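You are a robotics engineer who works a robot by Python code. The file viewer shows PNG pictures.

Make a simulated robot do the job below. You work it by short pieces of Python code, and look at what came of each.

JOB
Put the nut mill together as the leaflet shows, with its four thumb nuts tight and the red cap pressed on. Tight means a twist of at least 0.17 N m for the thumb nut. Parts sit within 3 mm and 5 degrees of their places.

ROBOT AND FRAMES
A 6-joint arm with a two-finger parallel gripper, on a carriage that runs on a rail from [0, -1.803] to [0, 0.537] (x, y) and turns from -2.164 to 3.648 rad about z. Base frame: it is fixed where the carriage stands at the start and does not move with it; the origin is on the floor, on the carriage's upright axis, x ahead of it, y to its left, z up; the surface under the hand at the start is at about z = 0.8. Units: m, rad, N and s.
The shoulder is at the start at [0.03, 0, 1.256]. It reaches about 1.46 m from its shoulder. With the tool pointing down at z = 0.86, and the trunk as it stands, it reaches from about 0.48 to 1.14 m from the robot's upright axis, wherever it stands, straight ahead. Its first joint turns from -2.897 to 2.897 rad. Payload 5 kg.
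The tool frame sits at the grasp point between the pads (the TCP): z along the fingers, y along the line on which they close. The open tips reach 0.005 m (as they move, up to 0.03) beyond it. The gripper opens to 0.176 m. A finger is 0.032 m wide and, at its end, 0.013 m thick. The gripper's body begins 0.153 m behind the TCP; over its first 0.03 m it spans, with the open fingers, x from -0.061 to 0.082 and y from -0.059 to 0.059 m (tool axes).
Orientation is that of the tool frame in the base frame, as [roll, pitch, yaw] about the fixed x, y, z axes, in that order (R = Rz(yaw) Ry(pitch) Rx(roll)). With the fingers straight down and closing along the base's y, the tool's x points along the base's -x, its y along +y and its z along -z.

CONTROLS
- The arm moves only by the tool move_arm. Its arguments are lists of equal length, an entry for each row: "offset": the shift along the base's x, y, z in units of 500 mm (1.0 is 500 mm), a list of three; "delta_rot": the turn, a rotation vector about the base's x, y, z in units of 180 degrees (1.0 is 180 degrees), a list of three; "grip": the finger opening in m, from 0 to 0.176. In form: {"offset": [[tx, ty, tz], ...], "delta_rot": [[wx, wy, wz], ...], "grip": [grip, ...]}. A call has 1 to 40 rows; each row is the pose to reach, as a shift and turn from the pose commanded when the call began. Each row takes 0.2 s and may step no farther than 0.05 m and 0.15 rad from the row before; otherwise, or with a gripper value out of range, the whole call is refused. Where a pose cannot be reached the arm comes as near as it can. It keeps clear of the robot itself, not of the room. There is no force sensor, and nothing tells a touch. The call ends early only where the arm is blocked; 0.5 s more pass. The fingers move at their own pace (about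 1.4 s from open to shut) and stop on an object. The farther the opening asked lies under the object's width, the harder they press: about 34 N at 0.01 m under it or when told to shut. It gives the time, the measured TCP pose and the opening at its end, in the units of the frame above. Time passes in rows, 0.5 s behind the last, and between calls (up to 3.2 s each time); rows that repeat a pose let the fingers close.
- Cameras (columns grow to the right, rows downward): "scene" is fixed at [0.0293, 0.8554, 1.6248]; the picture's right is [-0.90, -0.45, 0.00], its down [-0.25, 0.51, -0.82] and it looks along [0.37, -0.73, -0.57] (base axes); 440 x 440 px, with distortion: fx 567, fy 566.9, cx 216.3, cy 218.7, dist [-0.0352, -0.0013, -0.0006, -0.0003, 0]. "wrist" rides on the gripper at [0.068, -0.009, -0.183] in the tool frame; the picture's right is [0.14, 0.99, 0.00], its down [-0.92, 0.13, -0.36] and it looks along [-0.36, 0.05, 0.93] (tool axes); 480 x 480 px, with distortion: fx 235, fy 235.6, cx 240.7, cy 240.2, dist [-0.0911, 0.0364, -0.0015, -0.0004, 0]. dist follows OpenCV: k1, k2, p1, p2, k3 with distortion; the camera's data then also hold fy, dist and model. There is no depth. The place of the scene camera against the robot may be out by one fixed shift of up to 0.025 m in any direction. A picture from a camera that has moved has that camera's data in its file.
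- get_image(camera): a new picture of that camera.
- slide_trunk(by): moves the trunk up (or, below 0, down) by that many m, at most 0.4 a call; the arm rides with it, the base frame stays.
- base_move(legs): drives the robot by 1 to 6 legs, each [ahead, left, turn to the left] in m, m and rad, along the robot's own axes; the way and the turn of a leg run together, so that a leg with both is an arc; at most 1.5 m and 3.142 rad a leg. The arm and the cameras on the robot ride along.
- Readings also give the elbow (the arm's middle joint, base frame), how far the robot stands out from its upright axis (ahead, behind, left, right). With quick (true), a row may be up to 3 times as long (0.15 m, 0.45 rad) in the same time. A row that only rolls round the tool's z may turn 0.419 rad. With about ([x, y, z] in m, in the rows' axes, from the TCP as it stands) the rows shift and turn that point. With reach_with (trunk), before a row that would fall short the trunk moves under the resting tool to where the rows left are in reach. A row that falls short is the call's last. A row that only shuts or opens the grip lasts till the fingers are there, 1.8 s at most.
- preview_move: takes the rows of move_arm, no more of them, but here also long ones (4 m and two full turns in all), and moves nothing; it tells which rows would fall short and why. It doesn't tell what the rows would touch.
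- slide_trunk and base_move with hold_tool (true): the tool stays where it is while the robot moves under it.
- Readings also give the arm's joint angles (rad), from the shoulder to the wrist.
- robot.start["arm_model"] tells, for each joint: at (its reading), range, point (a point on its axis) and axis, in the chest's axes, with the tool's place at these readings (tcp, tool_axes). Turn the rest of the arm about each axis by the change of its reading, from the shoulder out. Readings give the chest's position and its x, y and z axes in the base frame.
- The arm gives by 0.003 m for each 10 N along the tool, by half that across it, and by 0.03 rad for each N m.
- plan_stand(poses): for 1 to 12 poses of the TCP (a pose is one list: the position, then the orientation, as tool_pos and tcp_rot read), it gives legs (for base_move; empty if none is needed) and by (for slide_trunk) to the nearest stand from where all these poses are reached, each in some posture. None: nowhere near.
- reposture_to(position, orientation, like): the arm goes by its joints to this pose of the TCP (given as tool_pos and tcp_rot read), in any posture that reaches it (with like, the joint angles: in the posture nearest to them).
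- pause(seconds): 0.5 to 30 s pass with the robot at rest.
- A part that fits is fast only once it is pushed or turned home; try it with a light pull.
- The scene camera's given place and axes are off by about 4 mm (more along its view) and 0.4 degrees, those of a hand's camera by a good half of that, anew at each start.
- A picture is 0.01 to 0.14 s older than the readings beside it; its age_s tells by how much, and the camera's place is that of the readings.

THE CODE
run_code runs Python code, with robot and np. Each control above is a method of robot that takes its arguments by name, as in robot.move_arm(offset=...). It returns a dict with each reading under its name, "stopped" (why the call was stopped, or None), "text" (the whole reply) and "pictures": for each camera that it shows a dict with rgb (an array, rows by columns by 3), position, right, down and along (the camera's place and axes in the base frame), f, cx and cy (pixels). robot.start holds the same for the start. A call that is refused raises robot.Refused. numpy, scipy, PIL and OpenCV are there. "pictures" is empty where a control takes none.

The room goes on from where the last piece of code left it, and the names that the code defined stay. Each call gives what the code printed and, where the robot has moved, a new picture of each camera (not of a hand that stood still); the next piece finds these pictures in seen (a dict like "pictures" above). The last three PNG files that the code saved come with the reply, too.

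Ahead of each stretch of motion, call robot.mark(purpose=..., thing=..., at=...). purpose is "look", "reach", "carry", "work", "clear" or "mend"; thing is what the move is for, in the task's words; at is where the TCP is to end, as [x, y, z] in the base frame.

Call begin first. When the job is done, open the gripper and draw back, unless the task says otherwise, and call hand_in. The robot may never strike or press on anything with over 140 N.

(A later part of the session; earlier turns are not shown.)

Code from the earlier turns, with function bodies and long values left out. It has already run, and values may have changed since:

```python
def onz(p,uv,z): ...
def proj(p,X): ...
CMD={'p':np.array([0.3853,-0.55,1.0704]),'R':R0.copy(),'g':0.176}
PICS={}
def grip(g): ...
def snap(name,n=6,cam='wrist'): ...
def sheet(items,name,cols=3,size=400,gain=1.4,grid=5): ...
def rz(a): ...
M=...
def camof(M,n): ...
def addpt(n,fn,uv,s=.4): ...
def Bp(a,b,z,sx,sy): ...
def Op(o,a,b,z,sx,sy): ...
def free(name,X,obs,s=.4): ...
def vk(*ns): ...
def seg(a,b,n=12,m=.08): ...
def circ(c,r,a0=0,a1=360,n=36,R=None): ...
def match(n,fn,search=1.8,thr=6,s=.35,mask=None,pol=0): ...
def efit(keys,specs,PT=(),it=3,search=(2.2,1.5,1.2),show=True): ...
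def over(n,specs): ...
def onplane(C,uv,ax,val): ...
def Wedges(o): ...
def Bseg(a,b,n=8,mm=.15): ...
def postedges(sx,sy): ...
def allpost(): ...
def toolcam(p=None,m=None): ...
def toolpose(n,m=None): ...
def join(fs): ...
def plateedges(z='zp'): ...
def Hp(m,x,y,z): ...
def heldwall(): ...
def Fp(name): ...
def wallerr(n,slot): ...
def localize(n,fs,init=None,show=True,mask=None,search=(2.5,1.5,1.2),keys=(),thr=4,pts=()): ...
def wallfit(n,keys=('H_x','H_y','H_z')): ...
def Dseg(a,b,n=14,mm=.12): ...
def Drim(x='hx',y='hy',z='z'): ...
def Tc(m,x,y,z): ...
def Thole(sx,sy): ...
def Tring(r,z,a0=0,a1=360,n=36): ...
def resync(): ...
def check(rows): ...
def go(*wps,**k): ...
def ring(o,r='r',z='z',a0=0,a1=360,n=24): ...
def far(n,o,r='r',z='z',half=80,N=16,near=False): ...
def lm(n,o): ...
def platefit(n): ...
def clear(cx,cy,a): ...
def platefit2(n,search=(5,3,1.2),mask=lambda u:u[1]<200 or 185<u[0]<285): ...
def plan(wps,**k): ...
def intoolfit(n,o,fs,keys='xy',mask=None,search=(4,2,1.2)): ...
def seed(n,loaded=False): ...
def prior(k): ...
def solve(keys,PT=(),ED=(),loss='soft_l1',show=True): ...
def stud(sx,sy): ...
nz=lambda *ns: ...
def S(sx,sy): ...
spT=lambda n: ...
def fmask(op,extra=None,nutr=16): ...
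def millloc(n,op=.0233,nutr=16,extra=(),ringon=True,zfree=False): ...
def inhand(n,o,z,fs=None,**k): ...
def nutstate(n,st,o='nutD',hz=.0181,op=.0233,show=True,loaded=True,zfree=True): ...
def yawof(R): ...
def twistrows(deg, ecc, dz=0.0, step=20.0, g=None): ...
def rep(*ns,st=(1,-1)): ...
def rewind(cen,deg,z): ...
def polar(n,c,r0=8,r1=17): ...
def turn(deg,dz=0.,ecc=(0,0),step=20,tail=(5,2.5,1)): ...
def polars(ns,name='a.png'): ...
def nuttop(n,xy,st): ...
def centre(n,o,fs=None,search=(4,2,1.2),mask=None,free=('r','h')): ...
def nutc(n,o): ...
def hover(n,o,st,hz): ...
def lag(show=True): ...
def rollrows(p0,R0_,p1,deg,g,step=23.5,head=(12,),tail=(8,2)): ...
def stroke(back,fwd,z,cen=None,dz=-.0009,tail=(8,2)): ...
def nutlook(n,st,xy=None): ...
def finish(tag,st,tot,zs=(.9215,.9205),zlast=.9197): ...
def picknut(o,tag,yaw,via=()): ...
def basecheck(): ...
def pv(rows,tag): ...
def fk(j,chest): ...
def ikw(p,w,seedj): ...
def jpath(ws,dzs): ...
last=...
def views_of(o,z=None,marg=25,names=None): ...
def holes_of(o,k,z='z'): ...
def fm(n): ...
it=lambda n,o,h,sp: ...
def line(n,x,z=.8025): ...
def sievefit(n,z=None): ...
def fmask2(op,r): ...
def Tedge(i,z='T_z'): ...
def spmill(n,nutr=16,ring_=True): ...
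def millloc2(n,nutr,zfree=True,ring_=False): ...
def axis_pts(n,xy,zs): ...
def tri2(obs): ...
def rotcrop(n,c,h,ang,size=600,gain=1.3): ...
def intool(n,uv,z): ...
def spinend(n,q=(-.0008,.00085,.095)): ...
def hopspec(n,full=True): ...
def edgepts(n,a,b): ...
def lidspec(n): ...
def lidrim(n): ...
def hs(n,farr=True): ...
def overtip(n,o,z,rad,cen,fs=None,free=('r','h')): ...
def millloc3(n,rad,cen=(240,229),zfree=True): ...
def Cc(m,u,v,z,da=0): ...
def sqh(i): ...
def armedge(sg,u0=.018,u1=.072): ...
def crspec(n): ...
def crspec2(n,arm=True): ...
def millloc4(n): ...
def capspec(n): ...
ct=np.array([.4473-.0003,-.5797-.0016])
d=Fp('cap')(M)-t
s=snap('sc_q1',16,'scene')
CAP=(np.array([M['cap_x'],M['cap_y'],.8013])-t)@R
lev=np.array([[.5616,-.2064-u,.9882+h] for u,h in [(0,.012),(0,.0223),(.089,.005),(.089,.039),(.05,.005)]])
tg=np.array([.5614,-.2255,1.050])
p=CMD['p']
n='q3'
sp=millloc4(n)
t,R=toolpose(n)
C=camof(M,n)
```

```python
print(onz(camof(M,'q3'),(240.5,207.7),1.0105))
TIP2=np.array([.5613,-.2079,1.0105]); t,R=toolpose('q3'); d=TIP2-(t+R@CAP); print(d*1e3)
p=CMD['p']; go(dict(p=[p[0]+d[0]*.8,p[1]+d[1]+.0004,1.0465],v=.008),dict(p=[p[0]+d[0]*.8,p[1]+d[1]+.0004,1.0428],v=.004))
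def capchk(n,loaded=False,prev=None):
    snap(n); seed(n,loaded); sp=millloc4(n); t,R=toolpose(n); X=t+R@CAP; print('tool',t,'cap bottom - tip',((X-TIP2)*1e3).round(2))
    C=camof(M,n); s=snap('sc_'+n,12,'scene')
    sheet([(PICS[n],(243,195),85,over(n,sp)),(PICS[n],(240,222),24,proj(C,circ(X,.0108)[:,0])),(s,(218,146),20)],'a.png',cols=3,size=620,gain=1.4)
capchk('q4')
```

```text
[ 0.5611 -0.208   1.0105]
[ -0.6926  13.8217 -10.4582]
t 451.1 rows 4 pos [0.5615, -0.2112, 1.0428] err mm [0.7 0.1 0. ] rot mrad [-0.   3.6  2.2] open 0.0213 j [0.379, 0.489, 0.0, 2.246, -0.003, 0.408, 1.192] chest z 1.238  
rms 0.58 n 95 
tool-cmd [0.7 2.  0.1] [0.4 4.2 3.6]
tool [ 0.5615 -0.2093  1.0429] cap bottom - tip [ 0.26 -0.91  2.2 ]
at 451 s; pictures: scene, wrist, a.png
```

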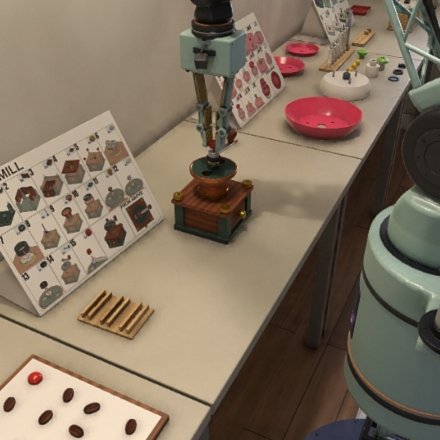

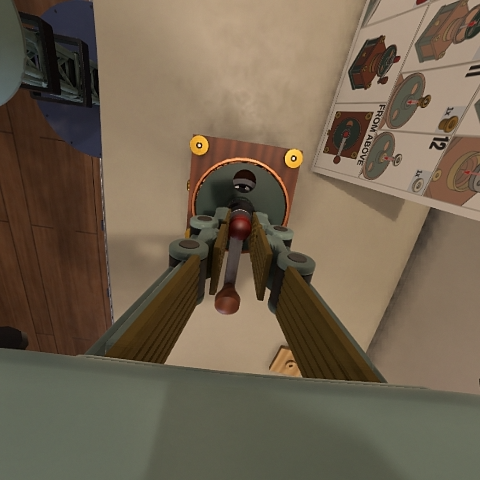

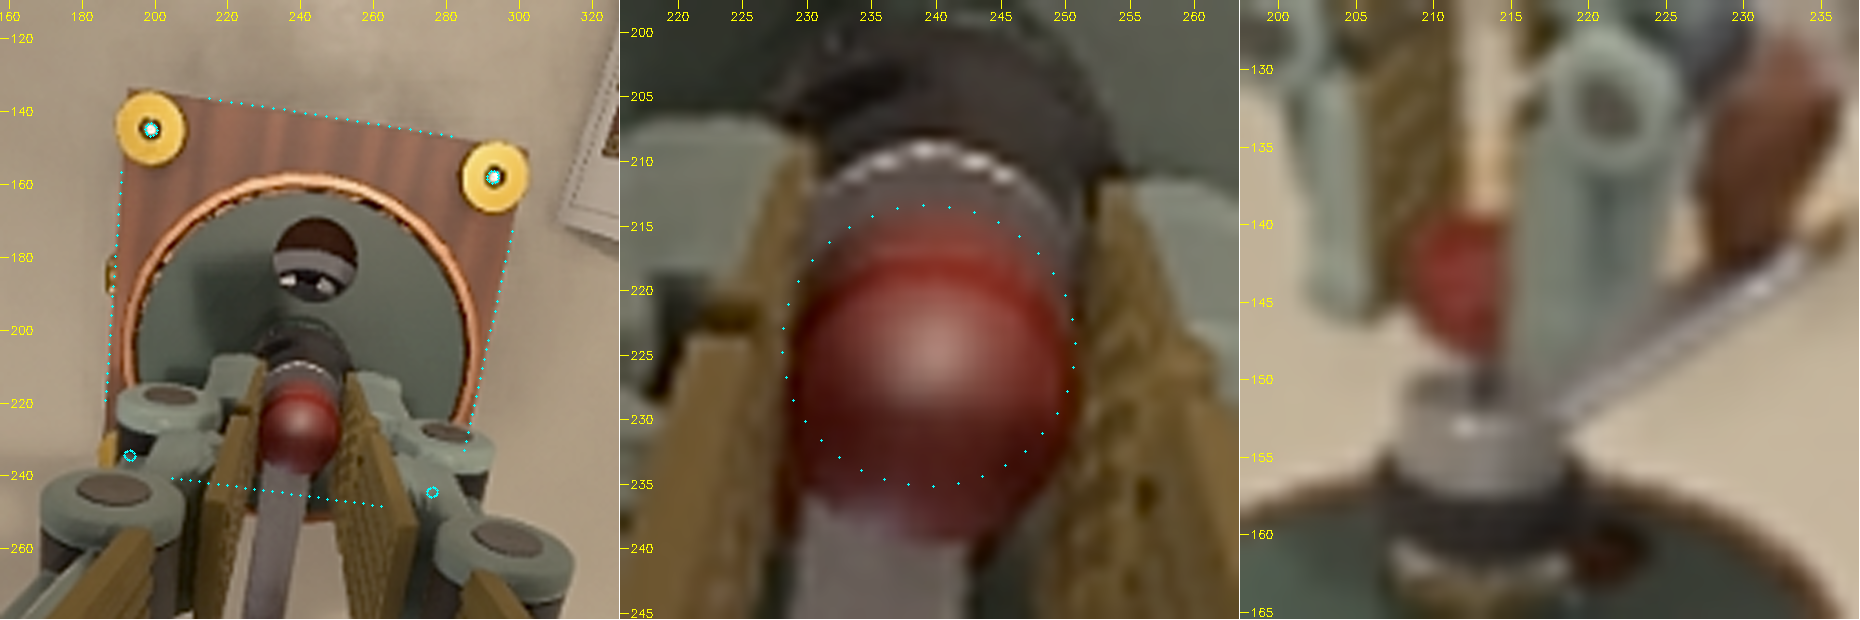

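```python
p=CMD['p']+[-.0002,.0008,0]; go(dict(p=p+[0,0,-.001],v=.003),dict(p=p+[0,0,-.0062],v=.003))
capchk('q5',True)
```

```text
t 452.1 rows 3 pos [0.5589, -0.2098, 1.0366] err mm [-1.7  0.7  0. ] rot mrad [-0.   1.6  2.2] open 0.0213 j [0.379, 0.497, 0.0, 2.251, -0.002, 0.394, 1.19] chest z 1.238  
rms 0.6 n 95 
tool-cmd [0.1 2.1 0.1] [0.1 3.1 3.4]
tool [ 0.5607 -0.2084  1.0367] cap bottom - tip [-0.54 -0.02 -3.98]
at 452 s; pictures: scene, wrist, a.png
```

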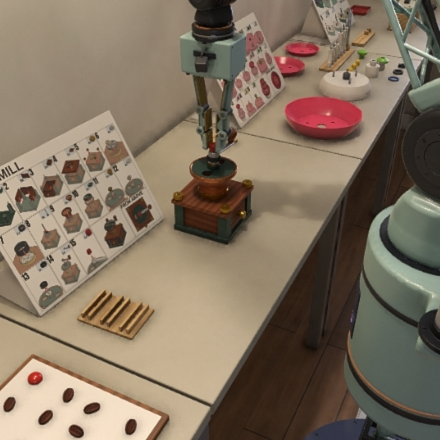

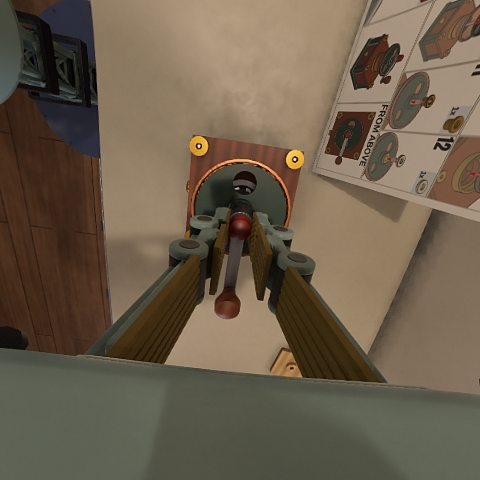

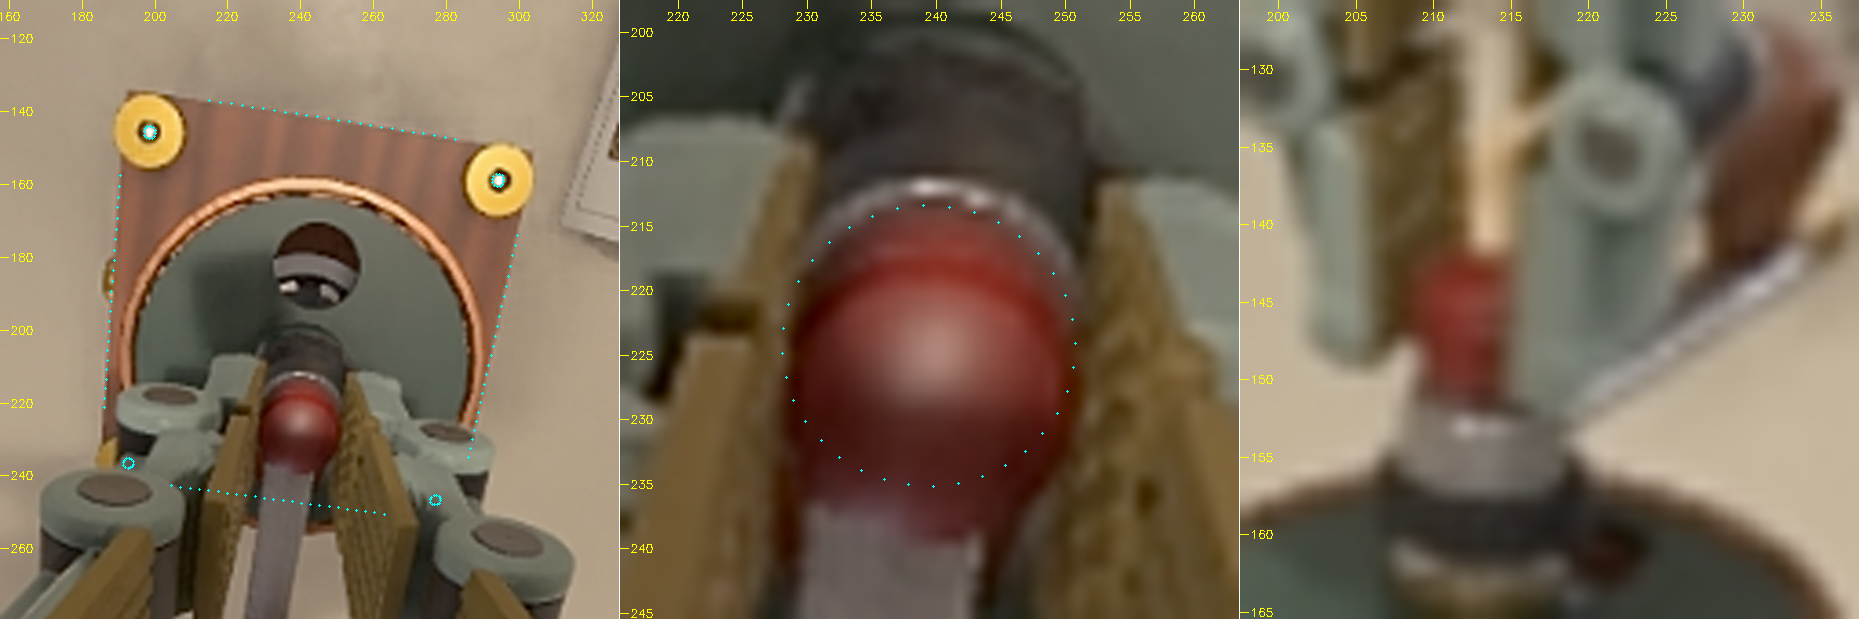

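```python
robot.mark(purpose='work',thing='red cap',at=[.5614,-.2085,1.030])
p=CMD['p']; go(dict(p=p+[.0004,.0009,-.010],v=.003))
capchk('q6',True)
```

```text
t 453.3 rows 4 pos [0.5607, -0.2098, 1.0318] err mm [-0.3 -0.2  5.2] rot mrad [2.  6.6 2.2] open 0.0213 j [0.377, 0.508, 0.0, 2.25, 0.005, 0.391, 1.183] chest z 1.2382  
rms 0.7 n 96 
tool-cmd [0.9 1.9 4.7] [3.3 6.9 3.5]
tool [ 0.562  -0.2077  1.0313] cap bottom - tip [ 0.62  0.82 -9.35]
at 454 s; pictures: scene, wrist, a.png
```

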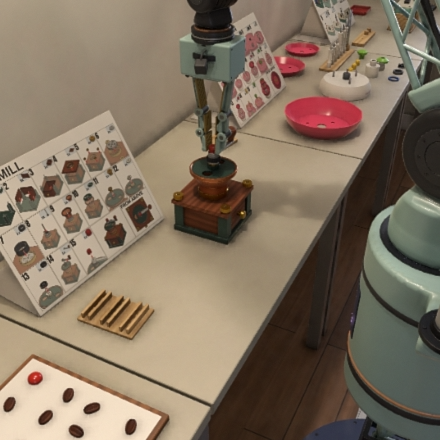

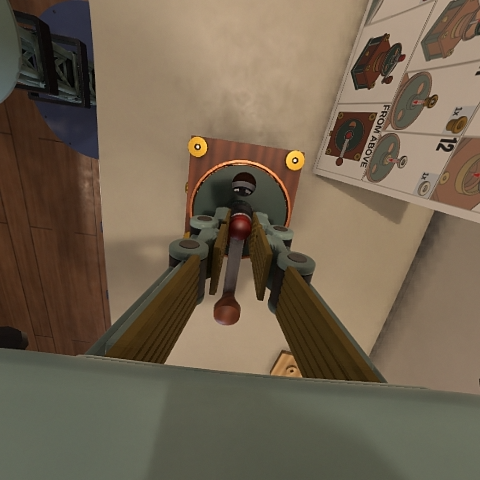

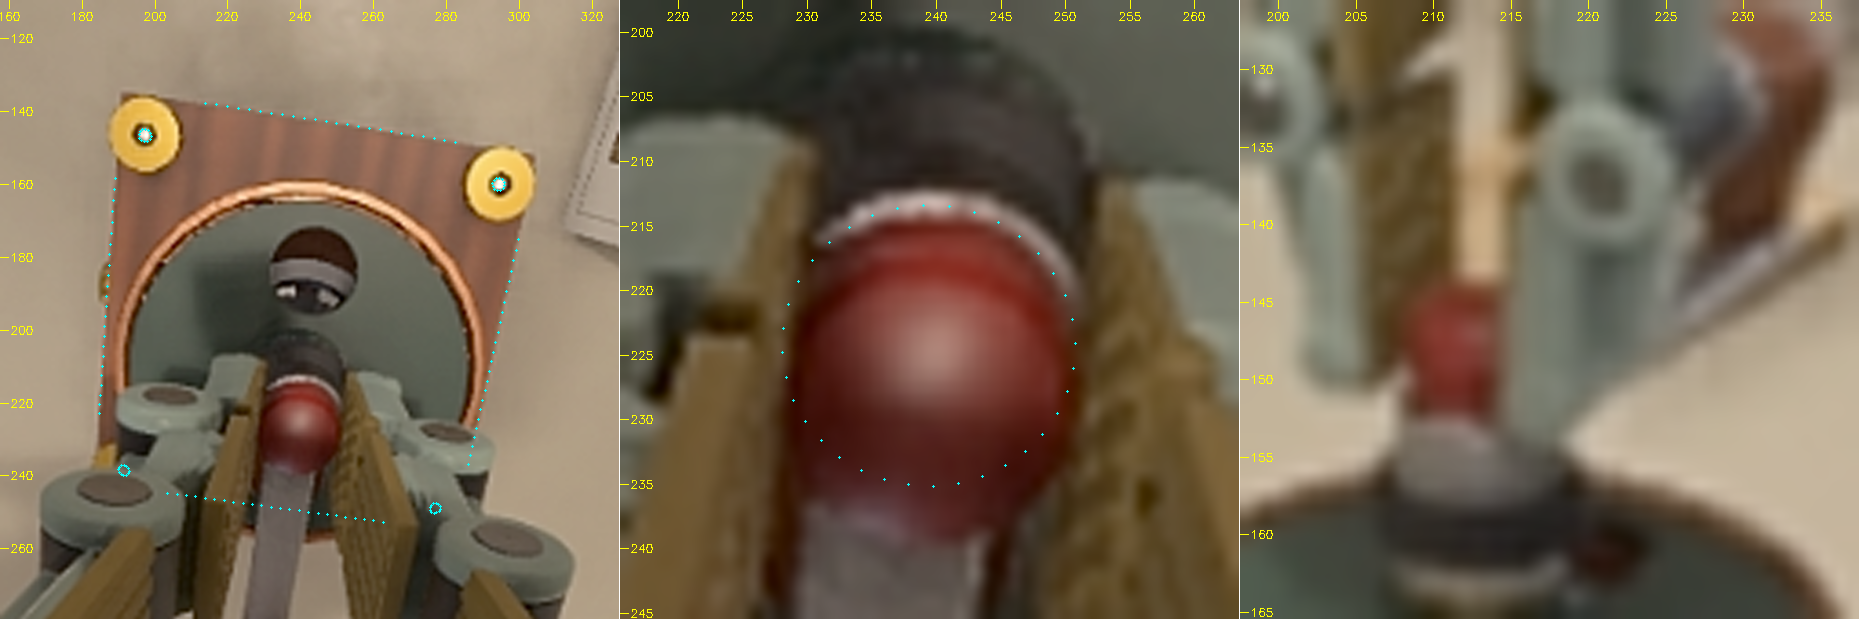

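```python
p=CMD['p']; go(dict(p=p+[-.0002,.0002,-.0075],v=.003))
capchk('q7',True)
```

```text
t 454.6 rows 3 pos [0.5609, -0.2082, 1.0288] err mm [0.1 1.2 9.7] rot mrad [ 0.  -0.6  9.2] open 0.0213 j [0.375, 0.51, 0.0, 2.255, 0.002, 0.379, 1.187] chest z 1.237  
rms 0.64 n 96 
tool-cmd [ 0.8  2.6 10.2] [-0.1 -0.6  7.6]
tool [ 0.5616 -0.2067  1.0293] cap bottom - tip [  0.47   1.64 -11.39]
at 455 s; pictures: scene, wrist, a.png
```

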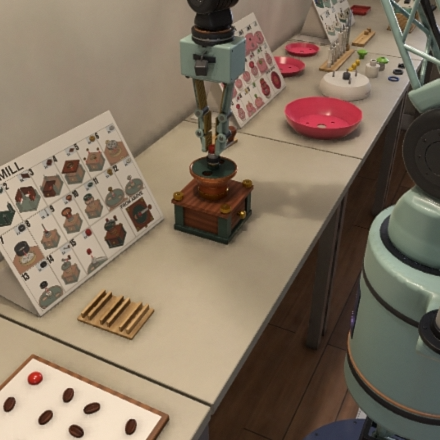

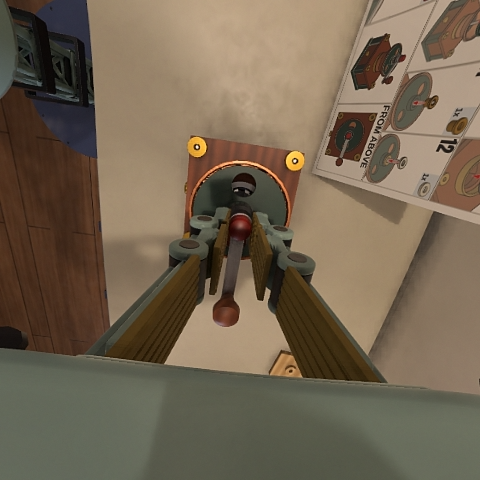

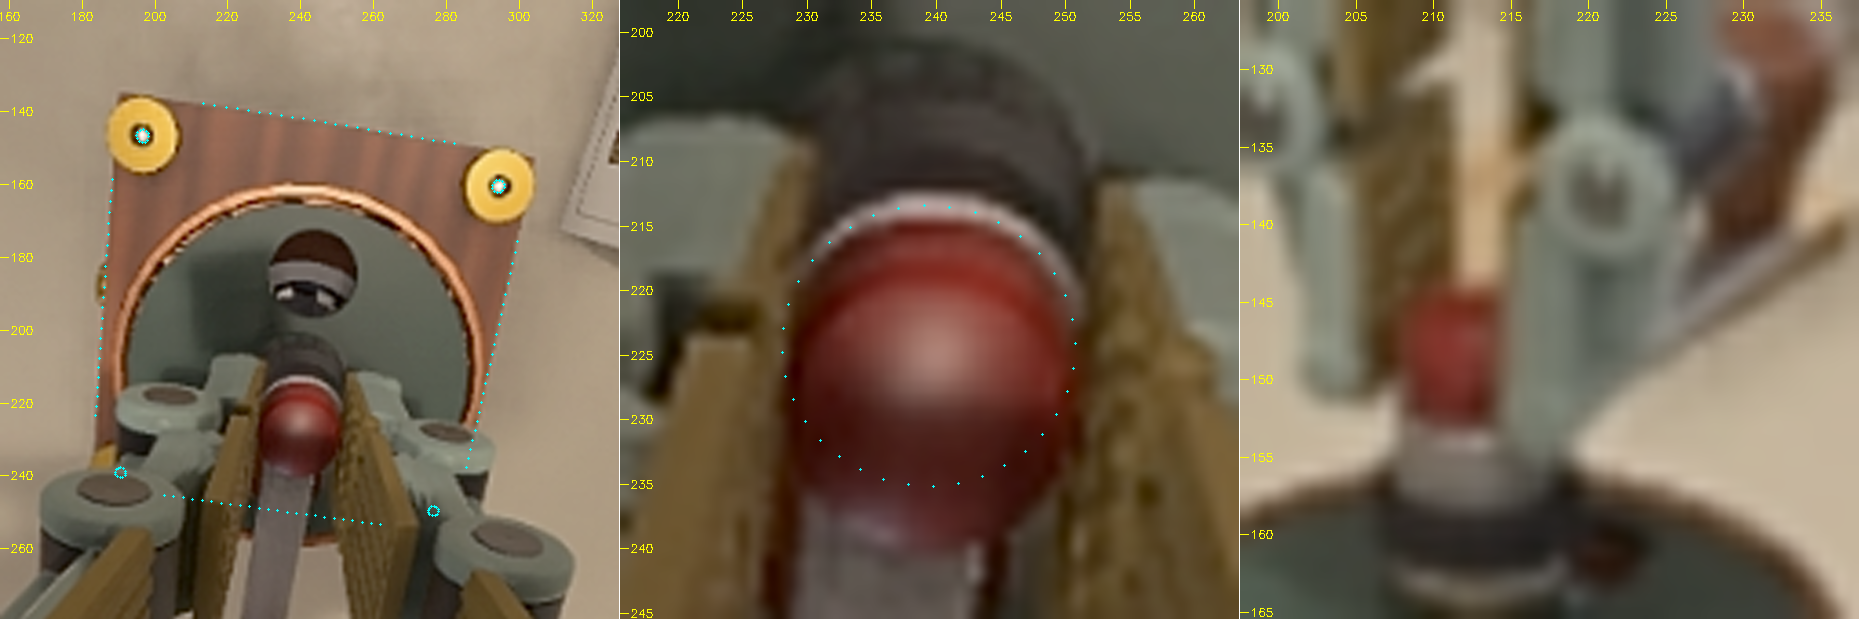

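```python
robot.mark(purpose='clear',thing='red cap',at=[*CMD['p'][:2],1.10])
p=CMD['p']; go(dict(p=p+[0,.0006,.0100],v=.004)); grip(.045)
capchk('q8')
sheet([(PICS[k],(232,300),30) for k in ['q5','q7','q8']]+[(PICS['sc_'+k],(221,145),22) for k in ['q1','q7','q8']],'b.png',cols=3,size=520,gain=1.4)
```

```text
t 455.3 rows 3 pos [0.5608, -0.2087, 1.0289] err mm [-0.   0.1 -0.2] rot mrad [2.  1.6 4.2] open 0.0213 j [0.375, 0.508, 0.0, 2.255, 0.002, 0.38, 1.19] chest z 1.2361  
t 456.2 rows 1 pos [0.5616, -0.209, 1.0302] err mm [ 0.8 -0.2  1.1] rot mrad [-0.   1.6  4.2] open 0.0449 j [0.374, 0.508, 0.0, 2.257, -0.002, 0.38, 1.194] chest z 1.2363  
rms 0.71 n 89 
tool-cmd [0.2 2.5 0.6] [0.8 2.7 3.8]
tool [ 0.5611 -0.2063  1.0297] cap bottom - tip [ -0.16   2.1  -11.  ]
at 456 s; pictures: scene, wrist, a.png, b.png
```

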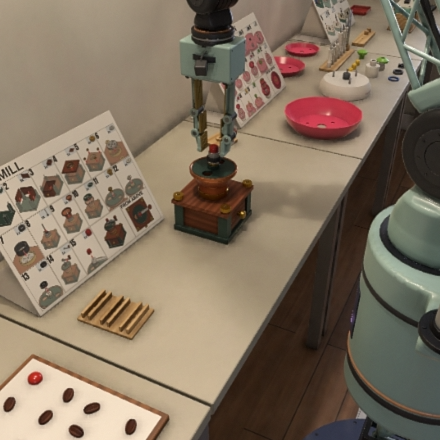

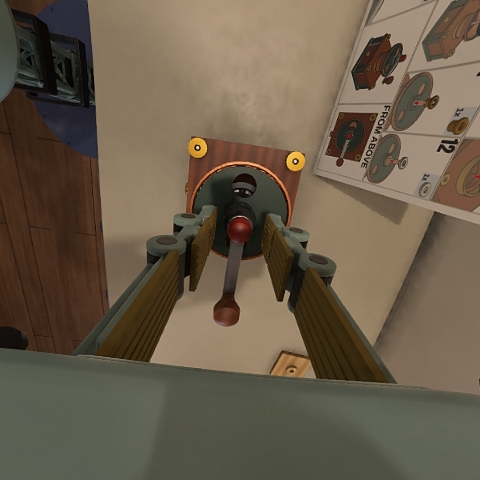

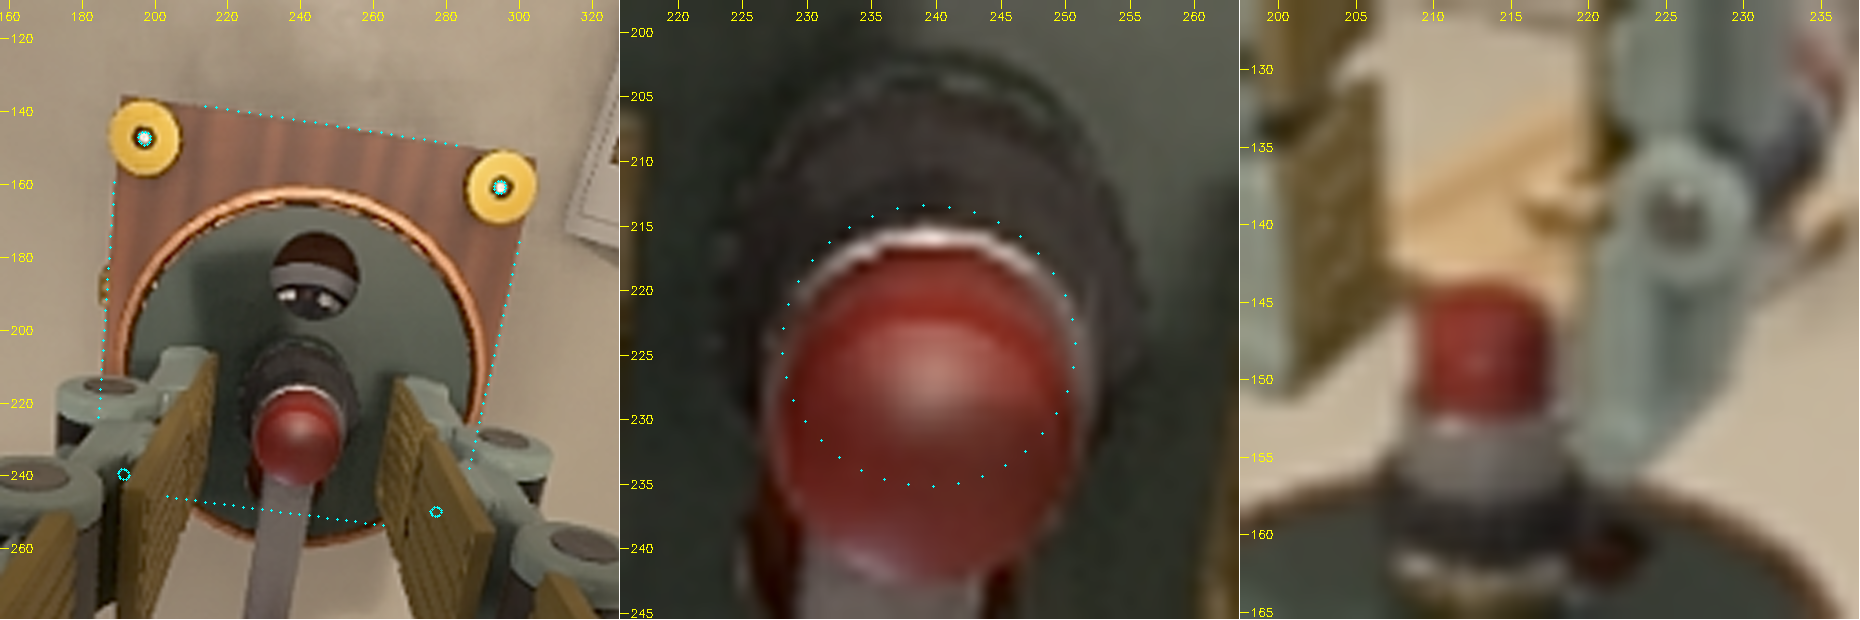

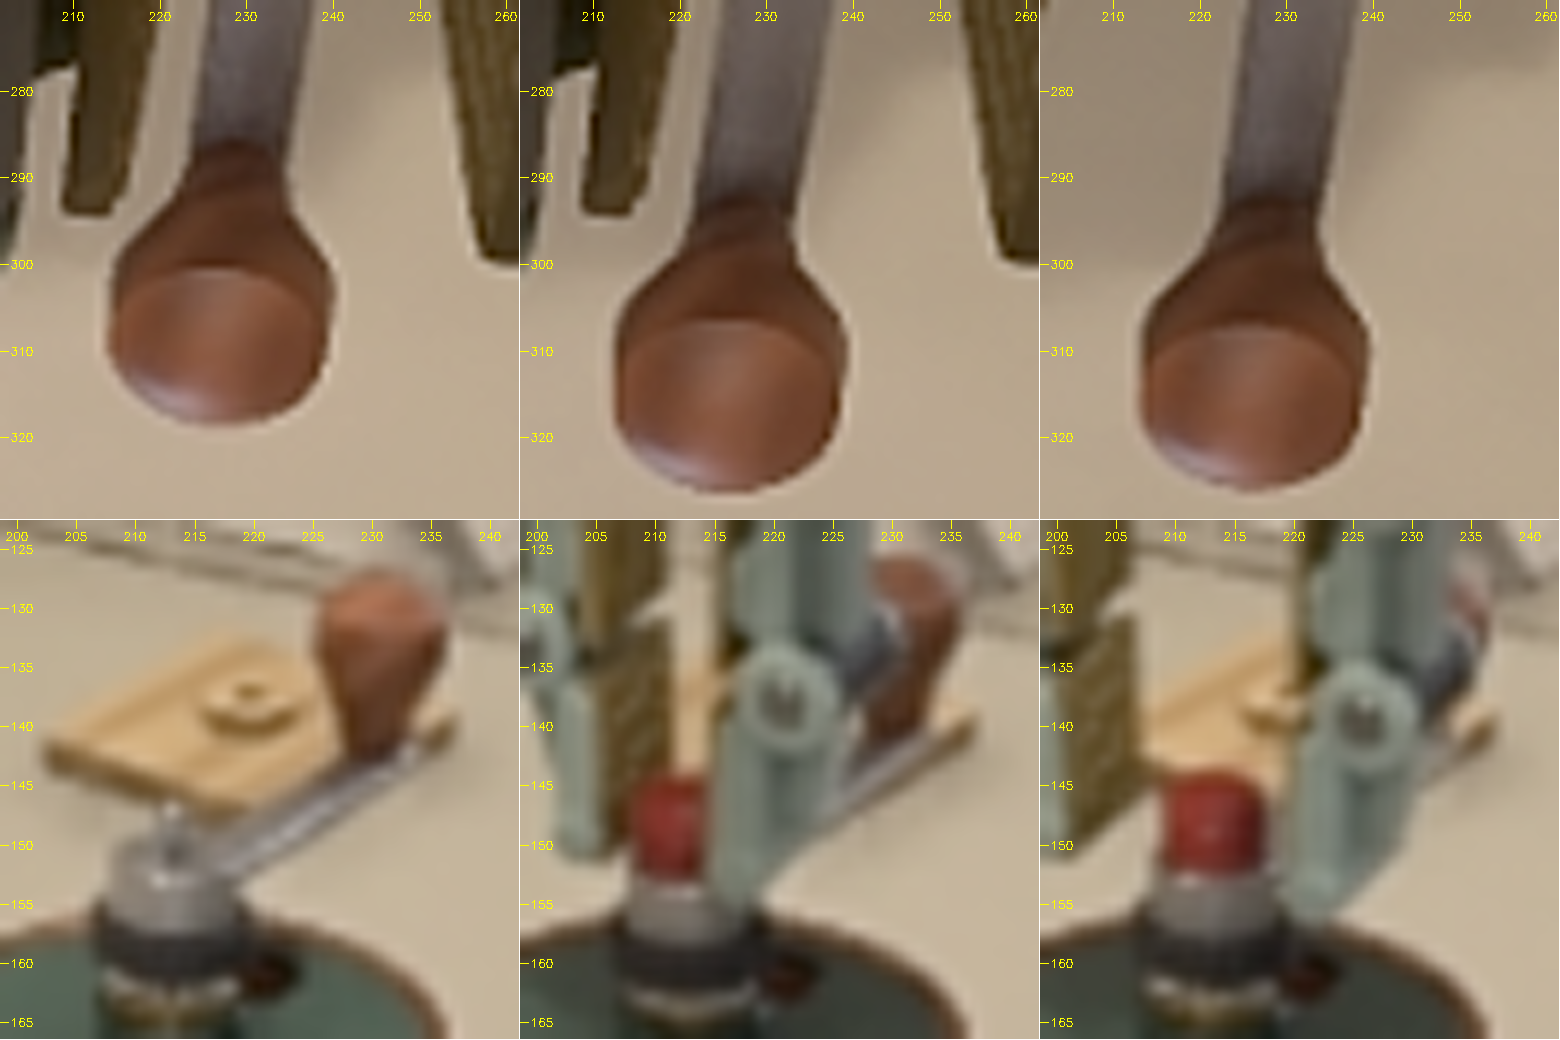

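```python
M.update(cr_x=.4045,cr_y=-.4449,cr_z=.8135,cr_a=np.radians(-5.8),cr_p=0.,kn_u=.089,kn_h=.017,kn_r=.0128)
def Cp(m,u,v,h):
    # h above the eye's top; cr_p: knob end down
    c,s=np.cos(m['cr_p']),np.sin(m['cr_p']); uu,hh=c*u+s*h,-s*u+c*h
    ca,sa=np.cos(m['cr_a']),np.sin(m['cr_a']); return np.stack([m['cr_x']+ca*uu-sa*v,m['cr_y']+sa*uu+ca*v,m['cr_z']+hh+0*v],-1)
def pring(u,h,r,a0=0,a1=360,n=24):
    def f(m):
        g=lambda k:m[k] if isinstance(k,str) else k
        a=np.radians(np.linspace(a0,a1,n,endpoint=False)); a=np.stack([a,a+.01],1)
        return Cp(m,g(u)+g(r)*np.cos(a),g(r)*np.sin(a),g(h)+0*a)
    return f
def kspec(n):
    c=camof(M,n)['position']; K=Cp(M,M['kn_u'],0.,0.); a=np.degrees(np.arctan2(K[1]-c[1],K[0]-c[0])-M['cr_a'])
    return (n,pring('kn_u','kn_h','kn_r',a+95,a+275,18),{})
views=['c1','c2','e1','e2','u2','u1','u5']
def kshow(views,name):
    its=[]
    for n in views:
        C=camof(M,n); X=Cp(M,M['kn_u'],0.,M['kn_h']); c=proj(C,X).ravel(); dist=np.linalg.norm(X-C['position'])
        its.append((PICS[n],c,int(.02*C['f']/dist*1.4)+3,proj(C,pring('kn_u','kn_h','kn_r')(M)[:,0])))
    sheet(its,name,cols=4,size=420,gain=1.4)
kshow(views,'a.png')
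```

```text
at 456 s; pictures: a.png
```

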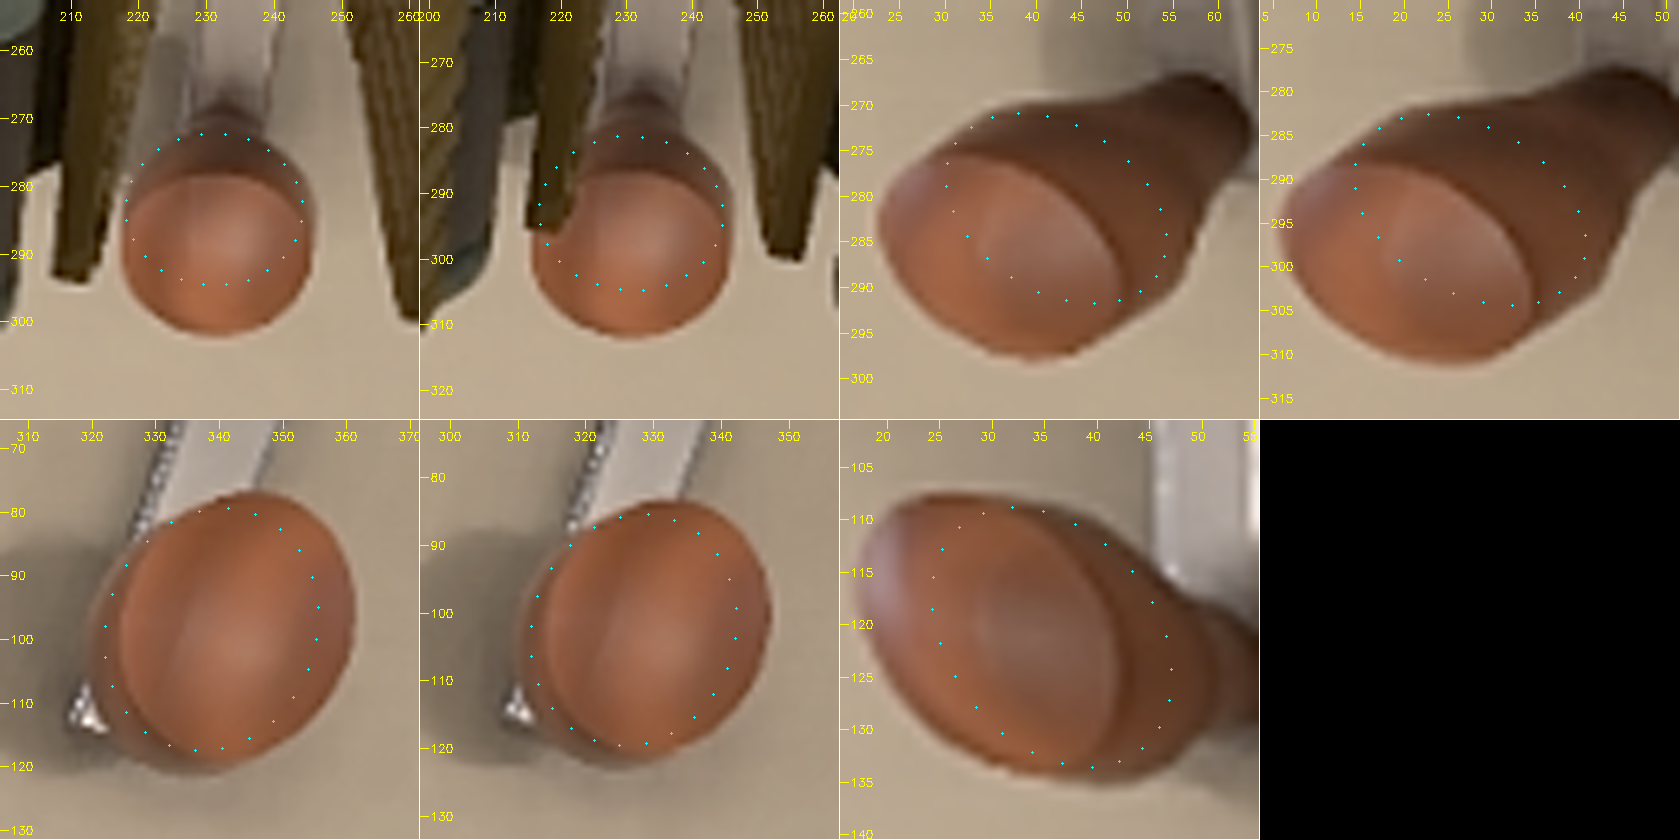

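```python
M.update(kn_u=.090,kn_h=.0265,kn_r=.0125)
def kspec(n): return (n,pring('kn_u','kn_h','kn_r',n=28),dict(thr=3))
efit(['kn_u','kn_h','kn_r'],[kspec(n) for n in views],search=(2,1.2,.8))
kshow(views,'a.png'); KEEP={k:M[k] for k in M if k.startswith('cr_')}
its=[]
for n,st in [('c6',(.5625,-.2057,1.0003,0)),('c7',(.5615,-.2087,1.0015,.09)),('q3',(.5615,-.2087,1.0015,.09)),('q7',(.5615,-.2063,1.0003,0)),('q8',(.5612,-.2082,1.0008,.03))]:
    M.update(cr_x=st[0],cr_y=st[1],cr_z=st[2],cr_p=st[3],cr_a=np.radians(-90.5))
    mk=fmask(PICS[n]['read']['opening'],nutr=0)
    sp=[(n,kspec(n)[1],dict(thr=3)),(n,pring(0,0,.0122,120,250,12),dict(mask=mk))]
    efit(['cr_x','cr_y','cr_a','cr_p'],sp,search=(2,1.2,.8),show=False); print(n,[round(M[k],4) for k in ['cr_x','cr_y','cr_z']],np.degrees([M['cr_a'],M['cr_p']]).round(1))
    C=camof(M,n); its+=[(PICS[n],proj(C,Cp(M,M['kn_u'],0.,M['kn_h'])).ravel(),20,over(n,sp)),(PICS[n],proj(C,Cp(M,0.,0.,0.)).ravel(),20,over(n,sp))]
sheet(its[::2]+its[1::2],'b.png',cols=5,size=370,gain=1.5)
```

```text
rms 0.96 n 191 kn_u=90.0±0.0, kn_h=25.6±0.0, kn_r=13.4±0.0
c6 [np.float64(0.5625), np.float64(-0.206), 1.0003] [-89.8   0.4]
c7 [np.float64(0.5614), np.float64(-0.2084), 1.0015] [-90.8   7.1]
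q3 [np.float64(0.5613), np.float64(-0.2082), 1.0015] [-90.7   7.2]
q7 [np.float64(0.5621), np.float64(-0.2064), 1.0003] [-91.    2.6]
q8 [np.float64(0.5616), np.float64(-0.2081), 1.0008] [-90.9   4.8]
at 456 s; pictures: a.png, b.png
```

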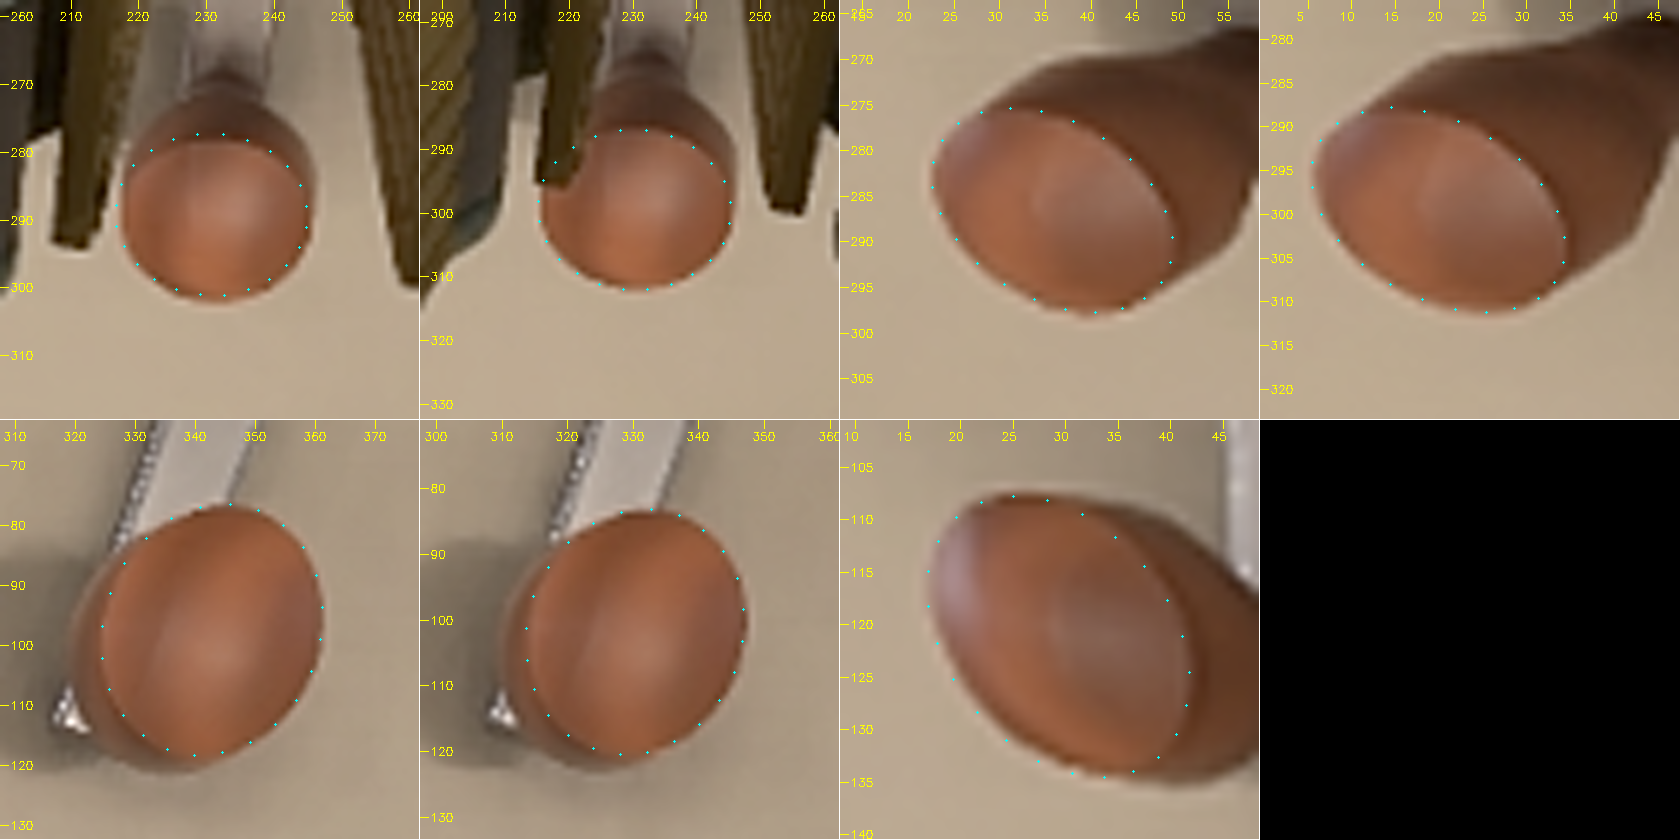

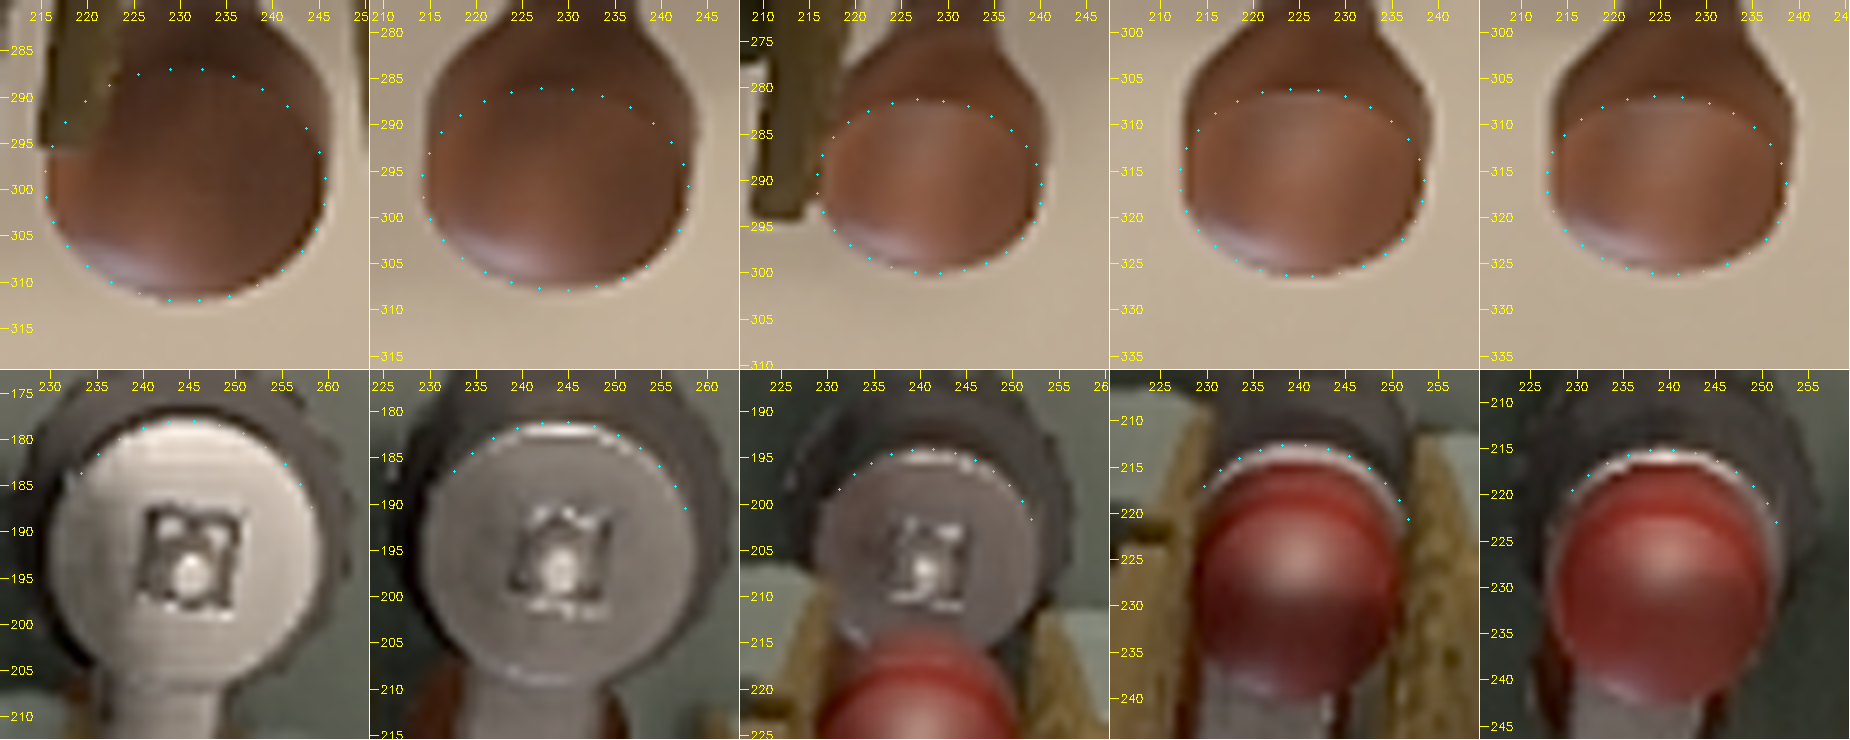

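```python
its=[]
for n in ['c6','c7','q7','q8']:
    mk=fmask(PICS[n]['read']['opening'],nutr=0)
    M.update(hop_x=.5614,hop_y=-.2052,hop_z=.9600,hop_r=.0565,lid_x=.5612,lid_y=-.2062,lid_z=.958,lid_a=np.pi/2,lid_r=.0521)
    s1=[(n,ring('hop',a0=-10,a1=195,n=30),dict(mask=mk))]; efit(['hop_x','hop_y'],s1,search=(1.2,1,.8),show=False)
    s2=[(n,join([ring('lid',a0=-10,a1=195,n=30)]),dict(mask=mk)),(n,holes_of('lid',2)[0],dict(mask=mk))]; efit(['lid_x','lid_y','lid_a'],s2,search=(1.2,1,.8),show=False)
    print(n,'hopper',np.round([M['hop_x'],M['hop_y']],4),'lid',np.round([M['lid_x'],M['lid_y']],4),np.degrees(M['lid_a']).round(1))
    its.append((PICS[n],proj(camof(M,n),Fp('lid')(M)).ravel(),58,np.vstack([over(n,s1),over(n,s2)])))
n='q8'; M.update(cap_x=.5614,cap_y=-.208,cap_z0=1.001,cap_z=1.0154,cap_r=.0098,cap_r0=.0107)
sp=[capspec(n)]; efit(['cap_x','cap_y'],sp,search=(1.2,1,.8))
its+=[(PICS[n],(240,228),20,over(n,sp))]
sheet(its,'a.png',cols=3,size=600,gain=1.4)
```

```text
c6 hopper [ 0.5615 -0.2062] lid [ 0.5616 -0.2063] 90.1
c7 hopper [ 0.5615 -0.2062] lid [ 0.5617 -0.2066] 91.0
q7 hopper [ 0.5617 -0.2062] lid [ 0.5614 -0.2058] 89.4
q8 hopper [ 0.5616 -0.2063] lid [ 0.5613 -0.2059] 90.1
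rms 1.02 n 25 cap_x=561.6±0.1, cap_y=-208.2±0.1
at 456 s; pictures: a.png
```

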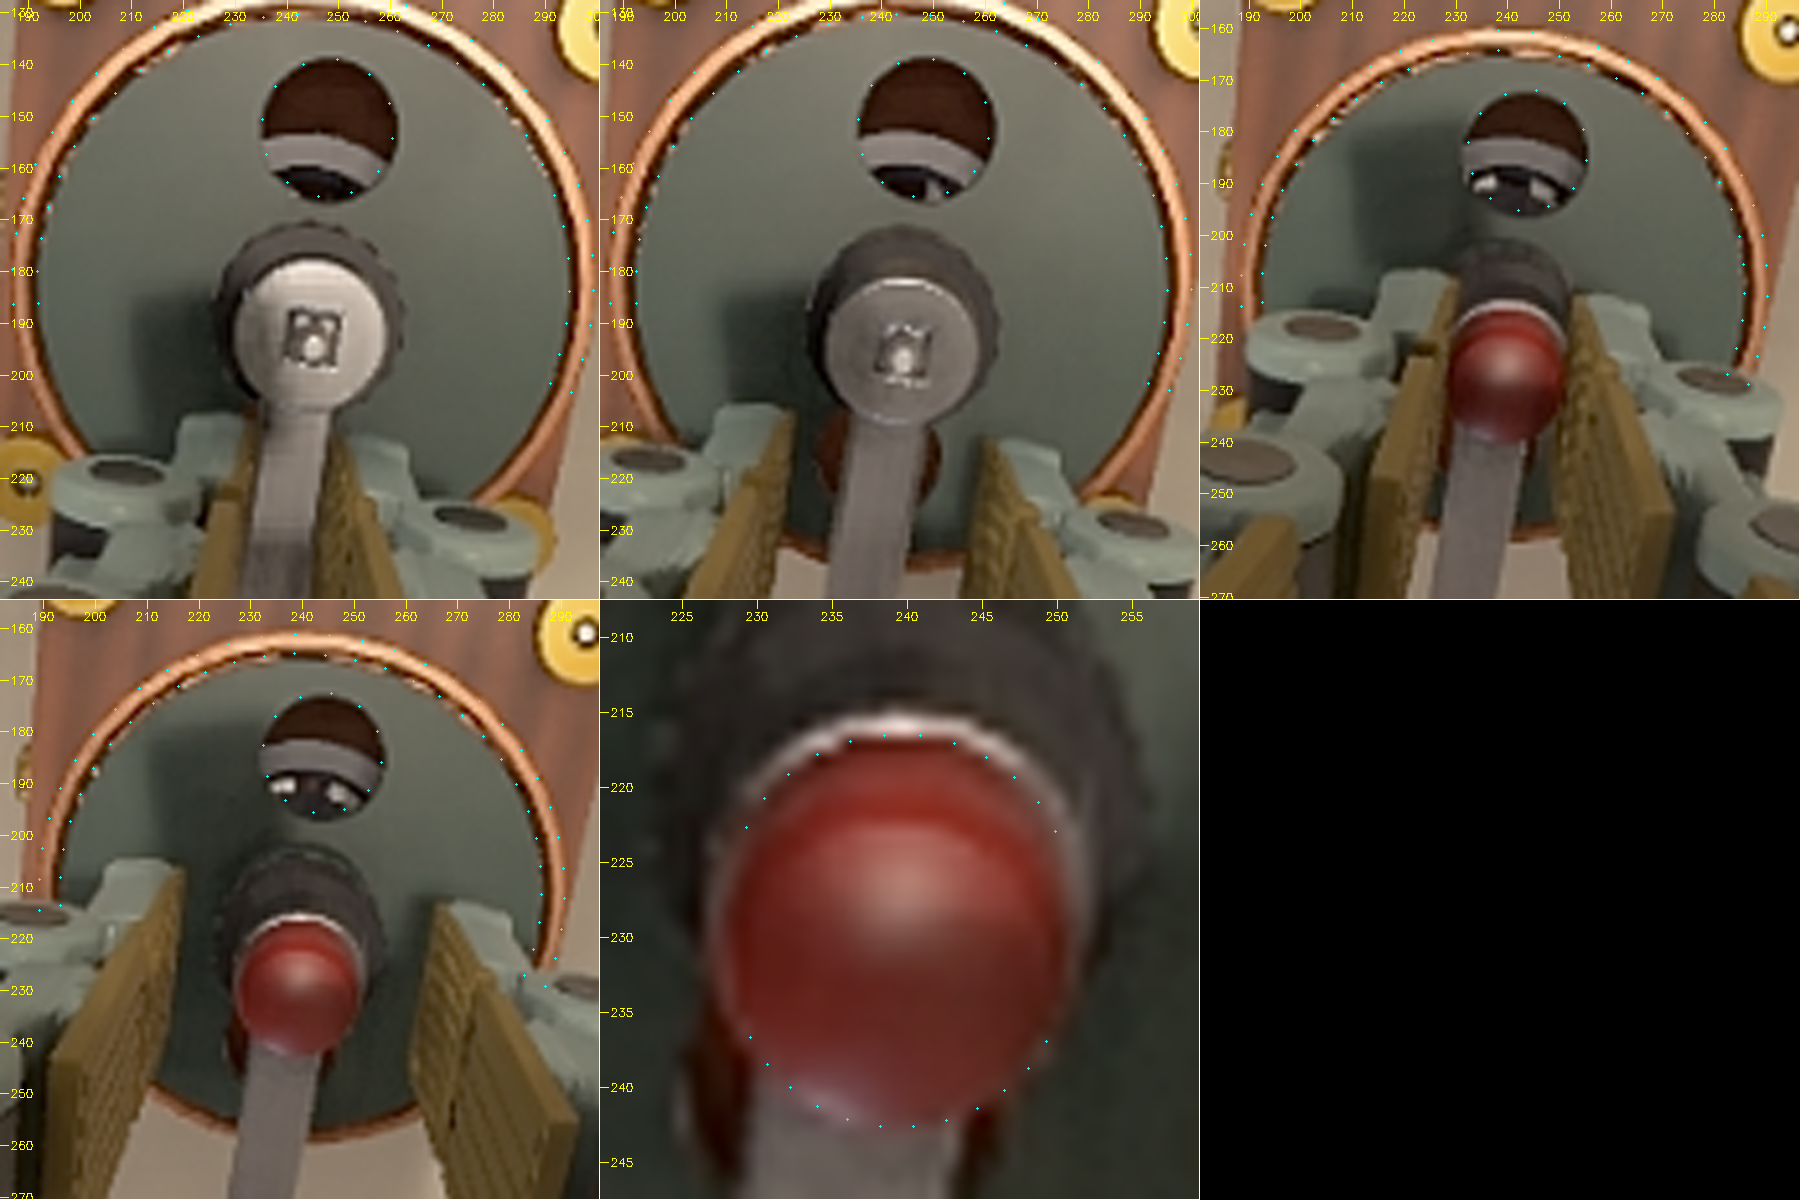

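```python
robot.mark(purpose='work',thing='red cap',at=[*CMD['p'][:2],1.033])
grip(0.); snap('q9'); seed('q9',True); millloc4('q9'); snap('sc_q9',12,'scene')
go(dict(p=CMD['p']+[0,0,.0042],v=.003))
snap('q10'); seed('q10'); millloc4('q10'); snap('sc_q10',12,'scene')
print(toolpose('q9')[0],toolpose('q10')[0])
sheet([(PICS[k],(241,208),36) for k in ['q9','q10']]+[(PICS[k],(228,308),24) for k in ['q9','q10']]+[(PICS['sc_'+k],(219,149),20) for k in ['q9','q10']],'a.png',cols=2,size=560,gain=1.6)
```

```text
t 457.0 rows 1 pos [0.5616, -0.209, 1.0301] err mm [ 0.8 -0.2  1. ] rot mrad [-0.   1.6  4.2] open 0.0212 j [0.374, 0.508, 0.0, 2.257, -0.002, 0.38, 1.194] chest z 1.2363  
rms 0.72 n 91 
tool-cmd [0.2 2.4 0.5] [0.6 2.8 4. ]
t 457.8 rows 2 pos [0.5599, -0.2066, 1.0338] err mm [-0.9  2.2  0.5] rot mrad [-0.   1.6  4.2] open 0.0212 j [0.374, 0.503, 0.0, 2.255, -0.002, 0.386, 1.194] chest z 1.2364  
rms 0.58 n 97 
tool-cmd [-0.1  2.5 -0. ] [-0.1  2.6  4.5]
[ 0.561  -0.2064  1.0296] [ 0.5607 -0.2063  1.0333]
at 458 s; pictures: scene, wrist, a.png
```

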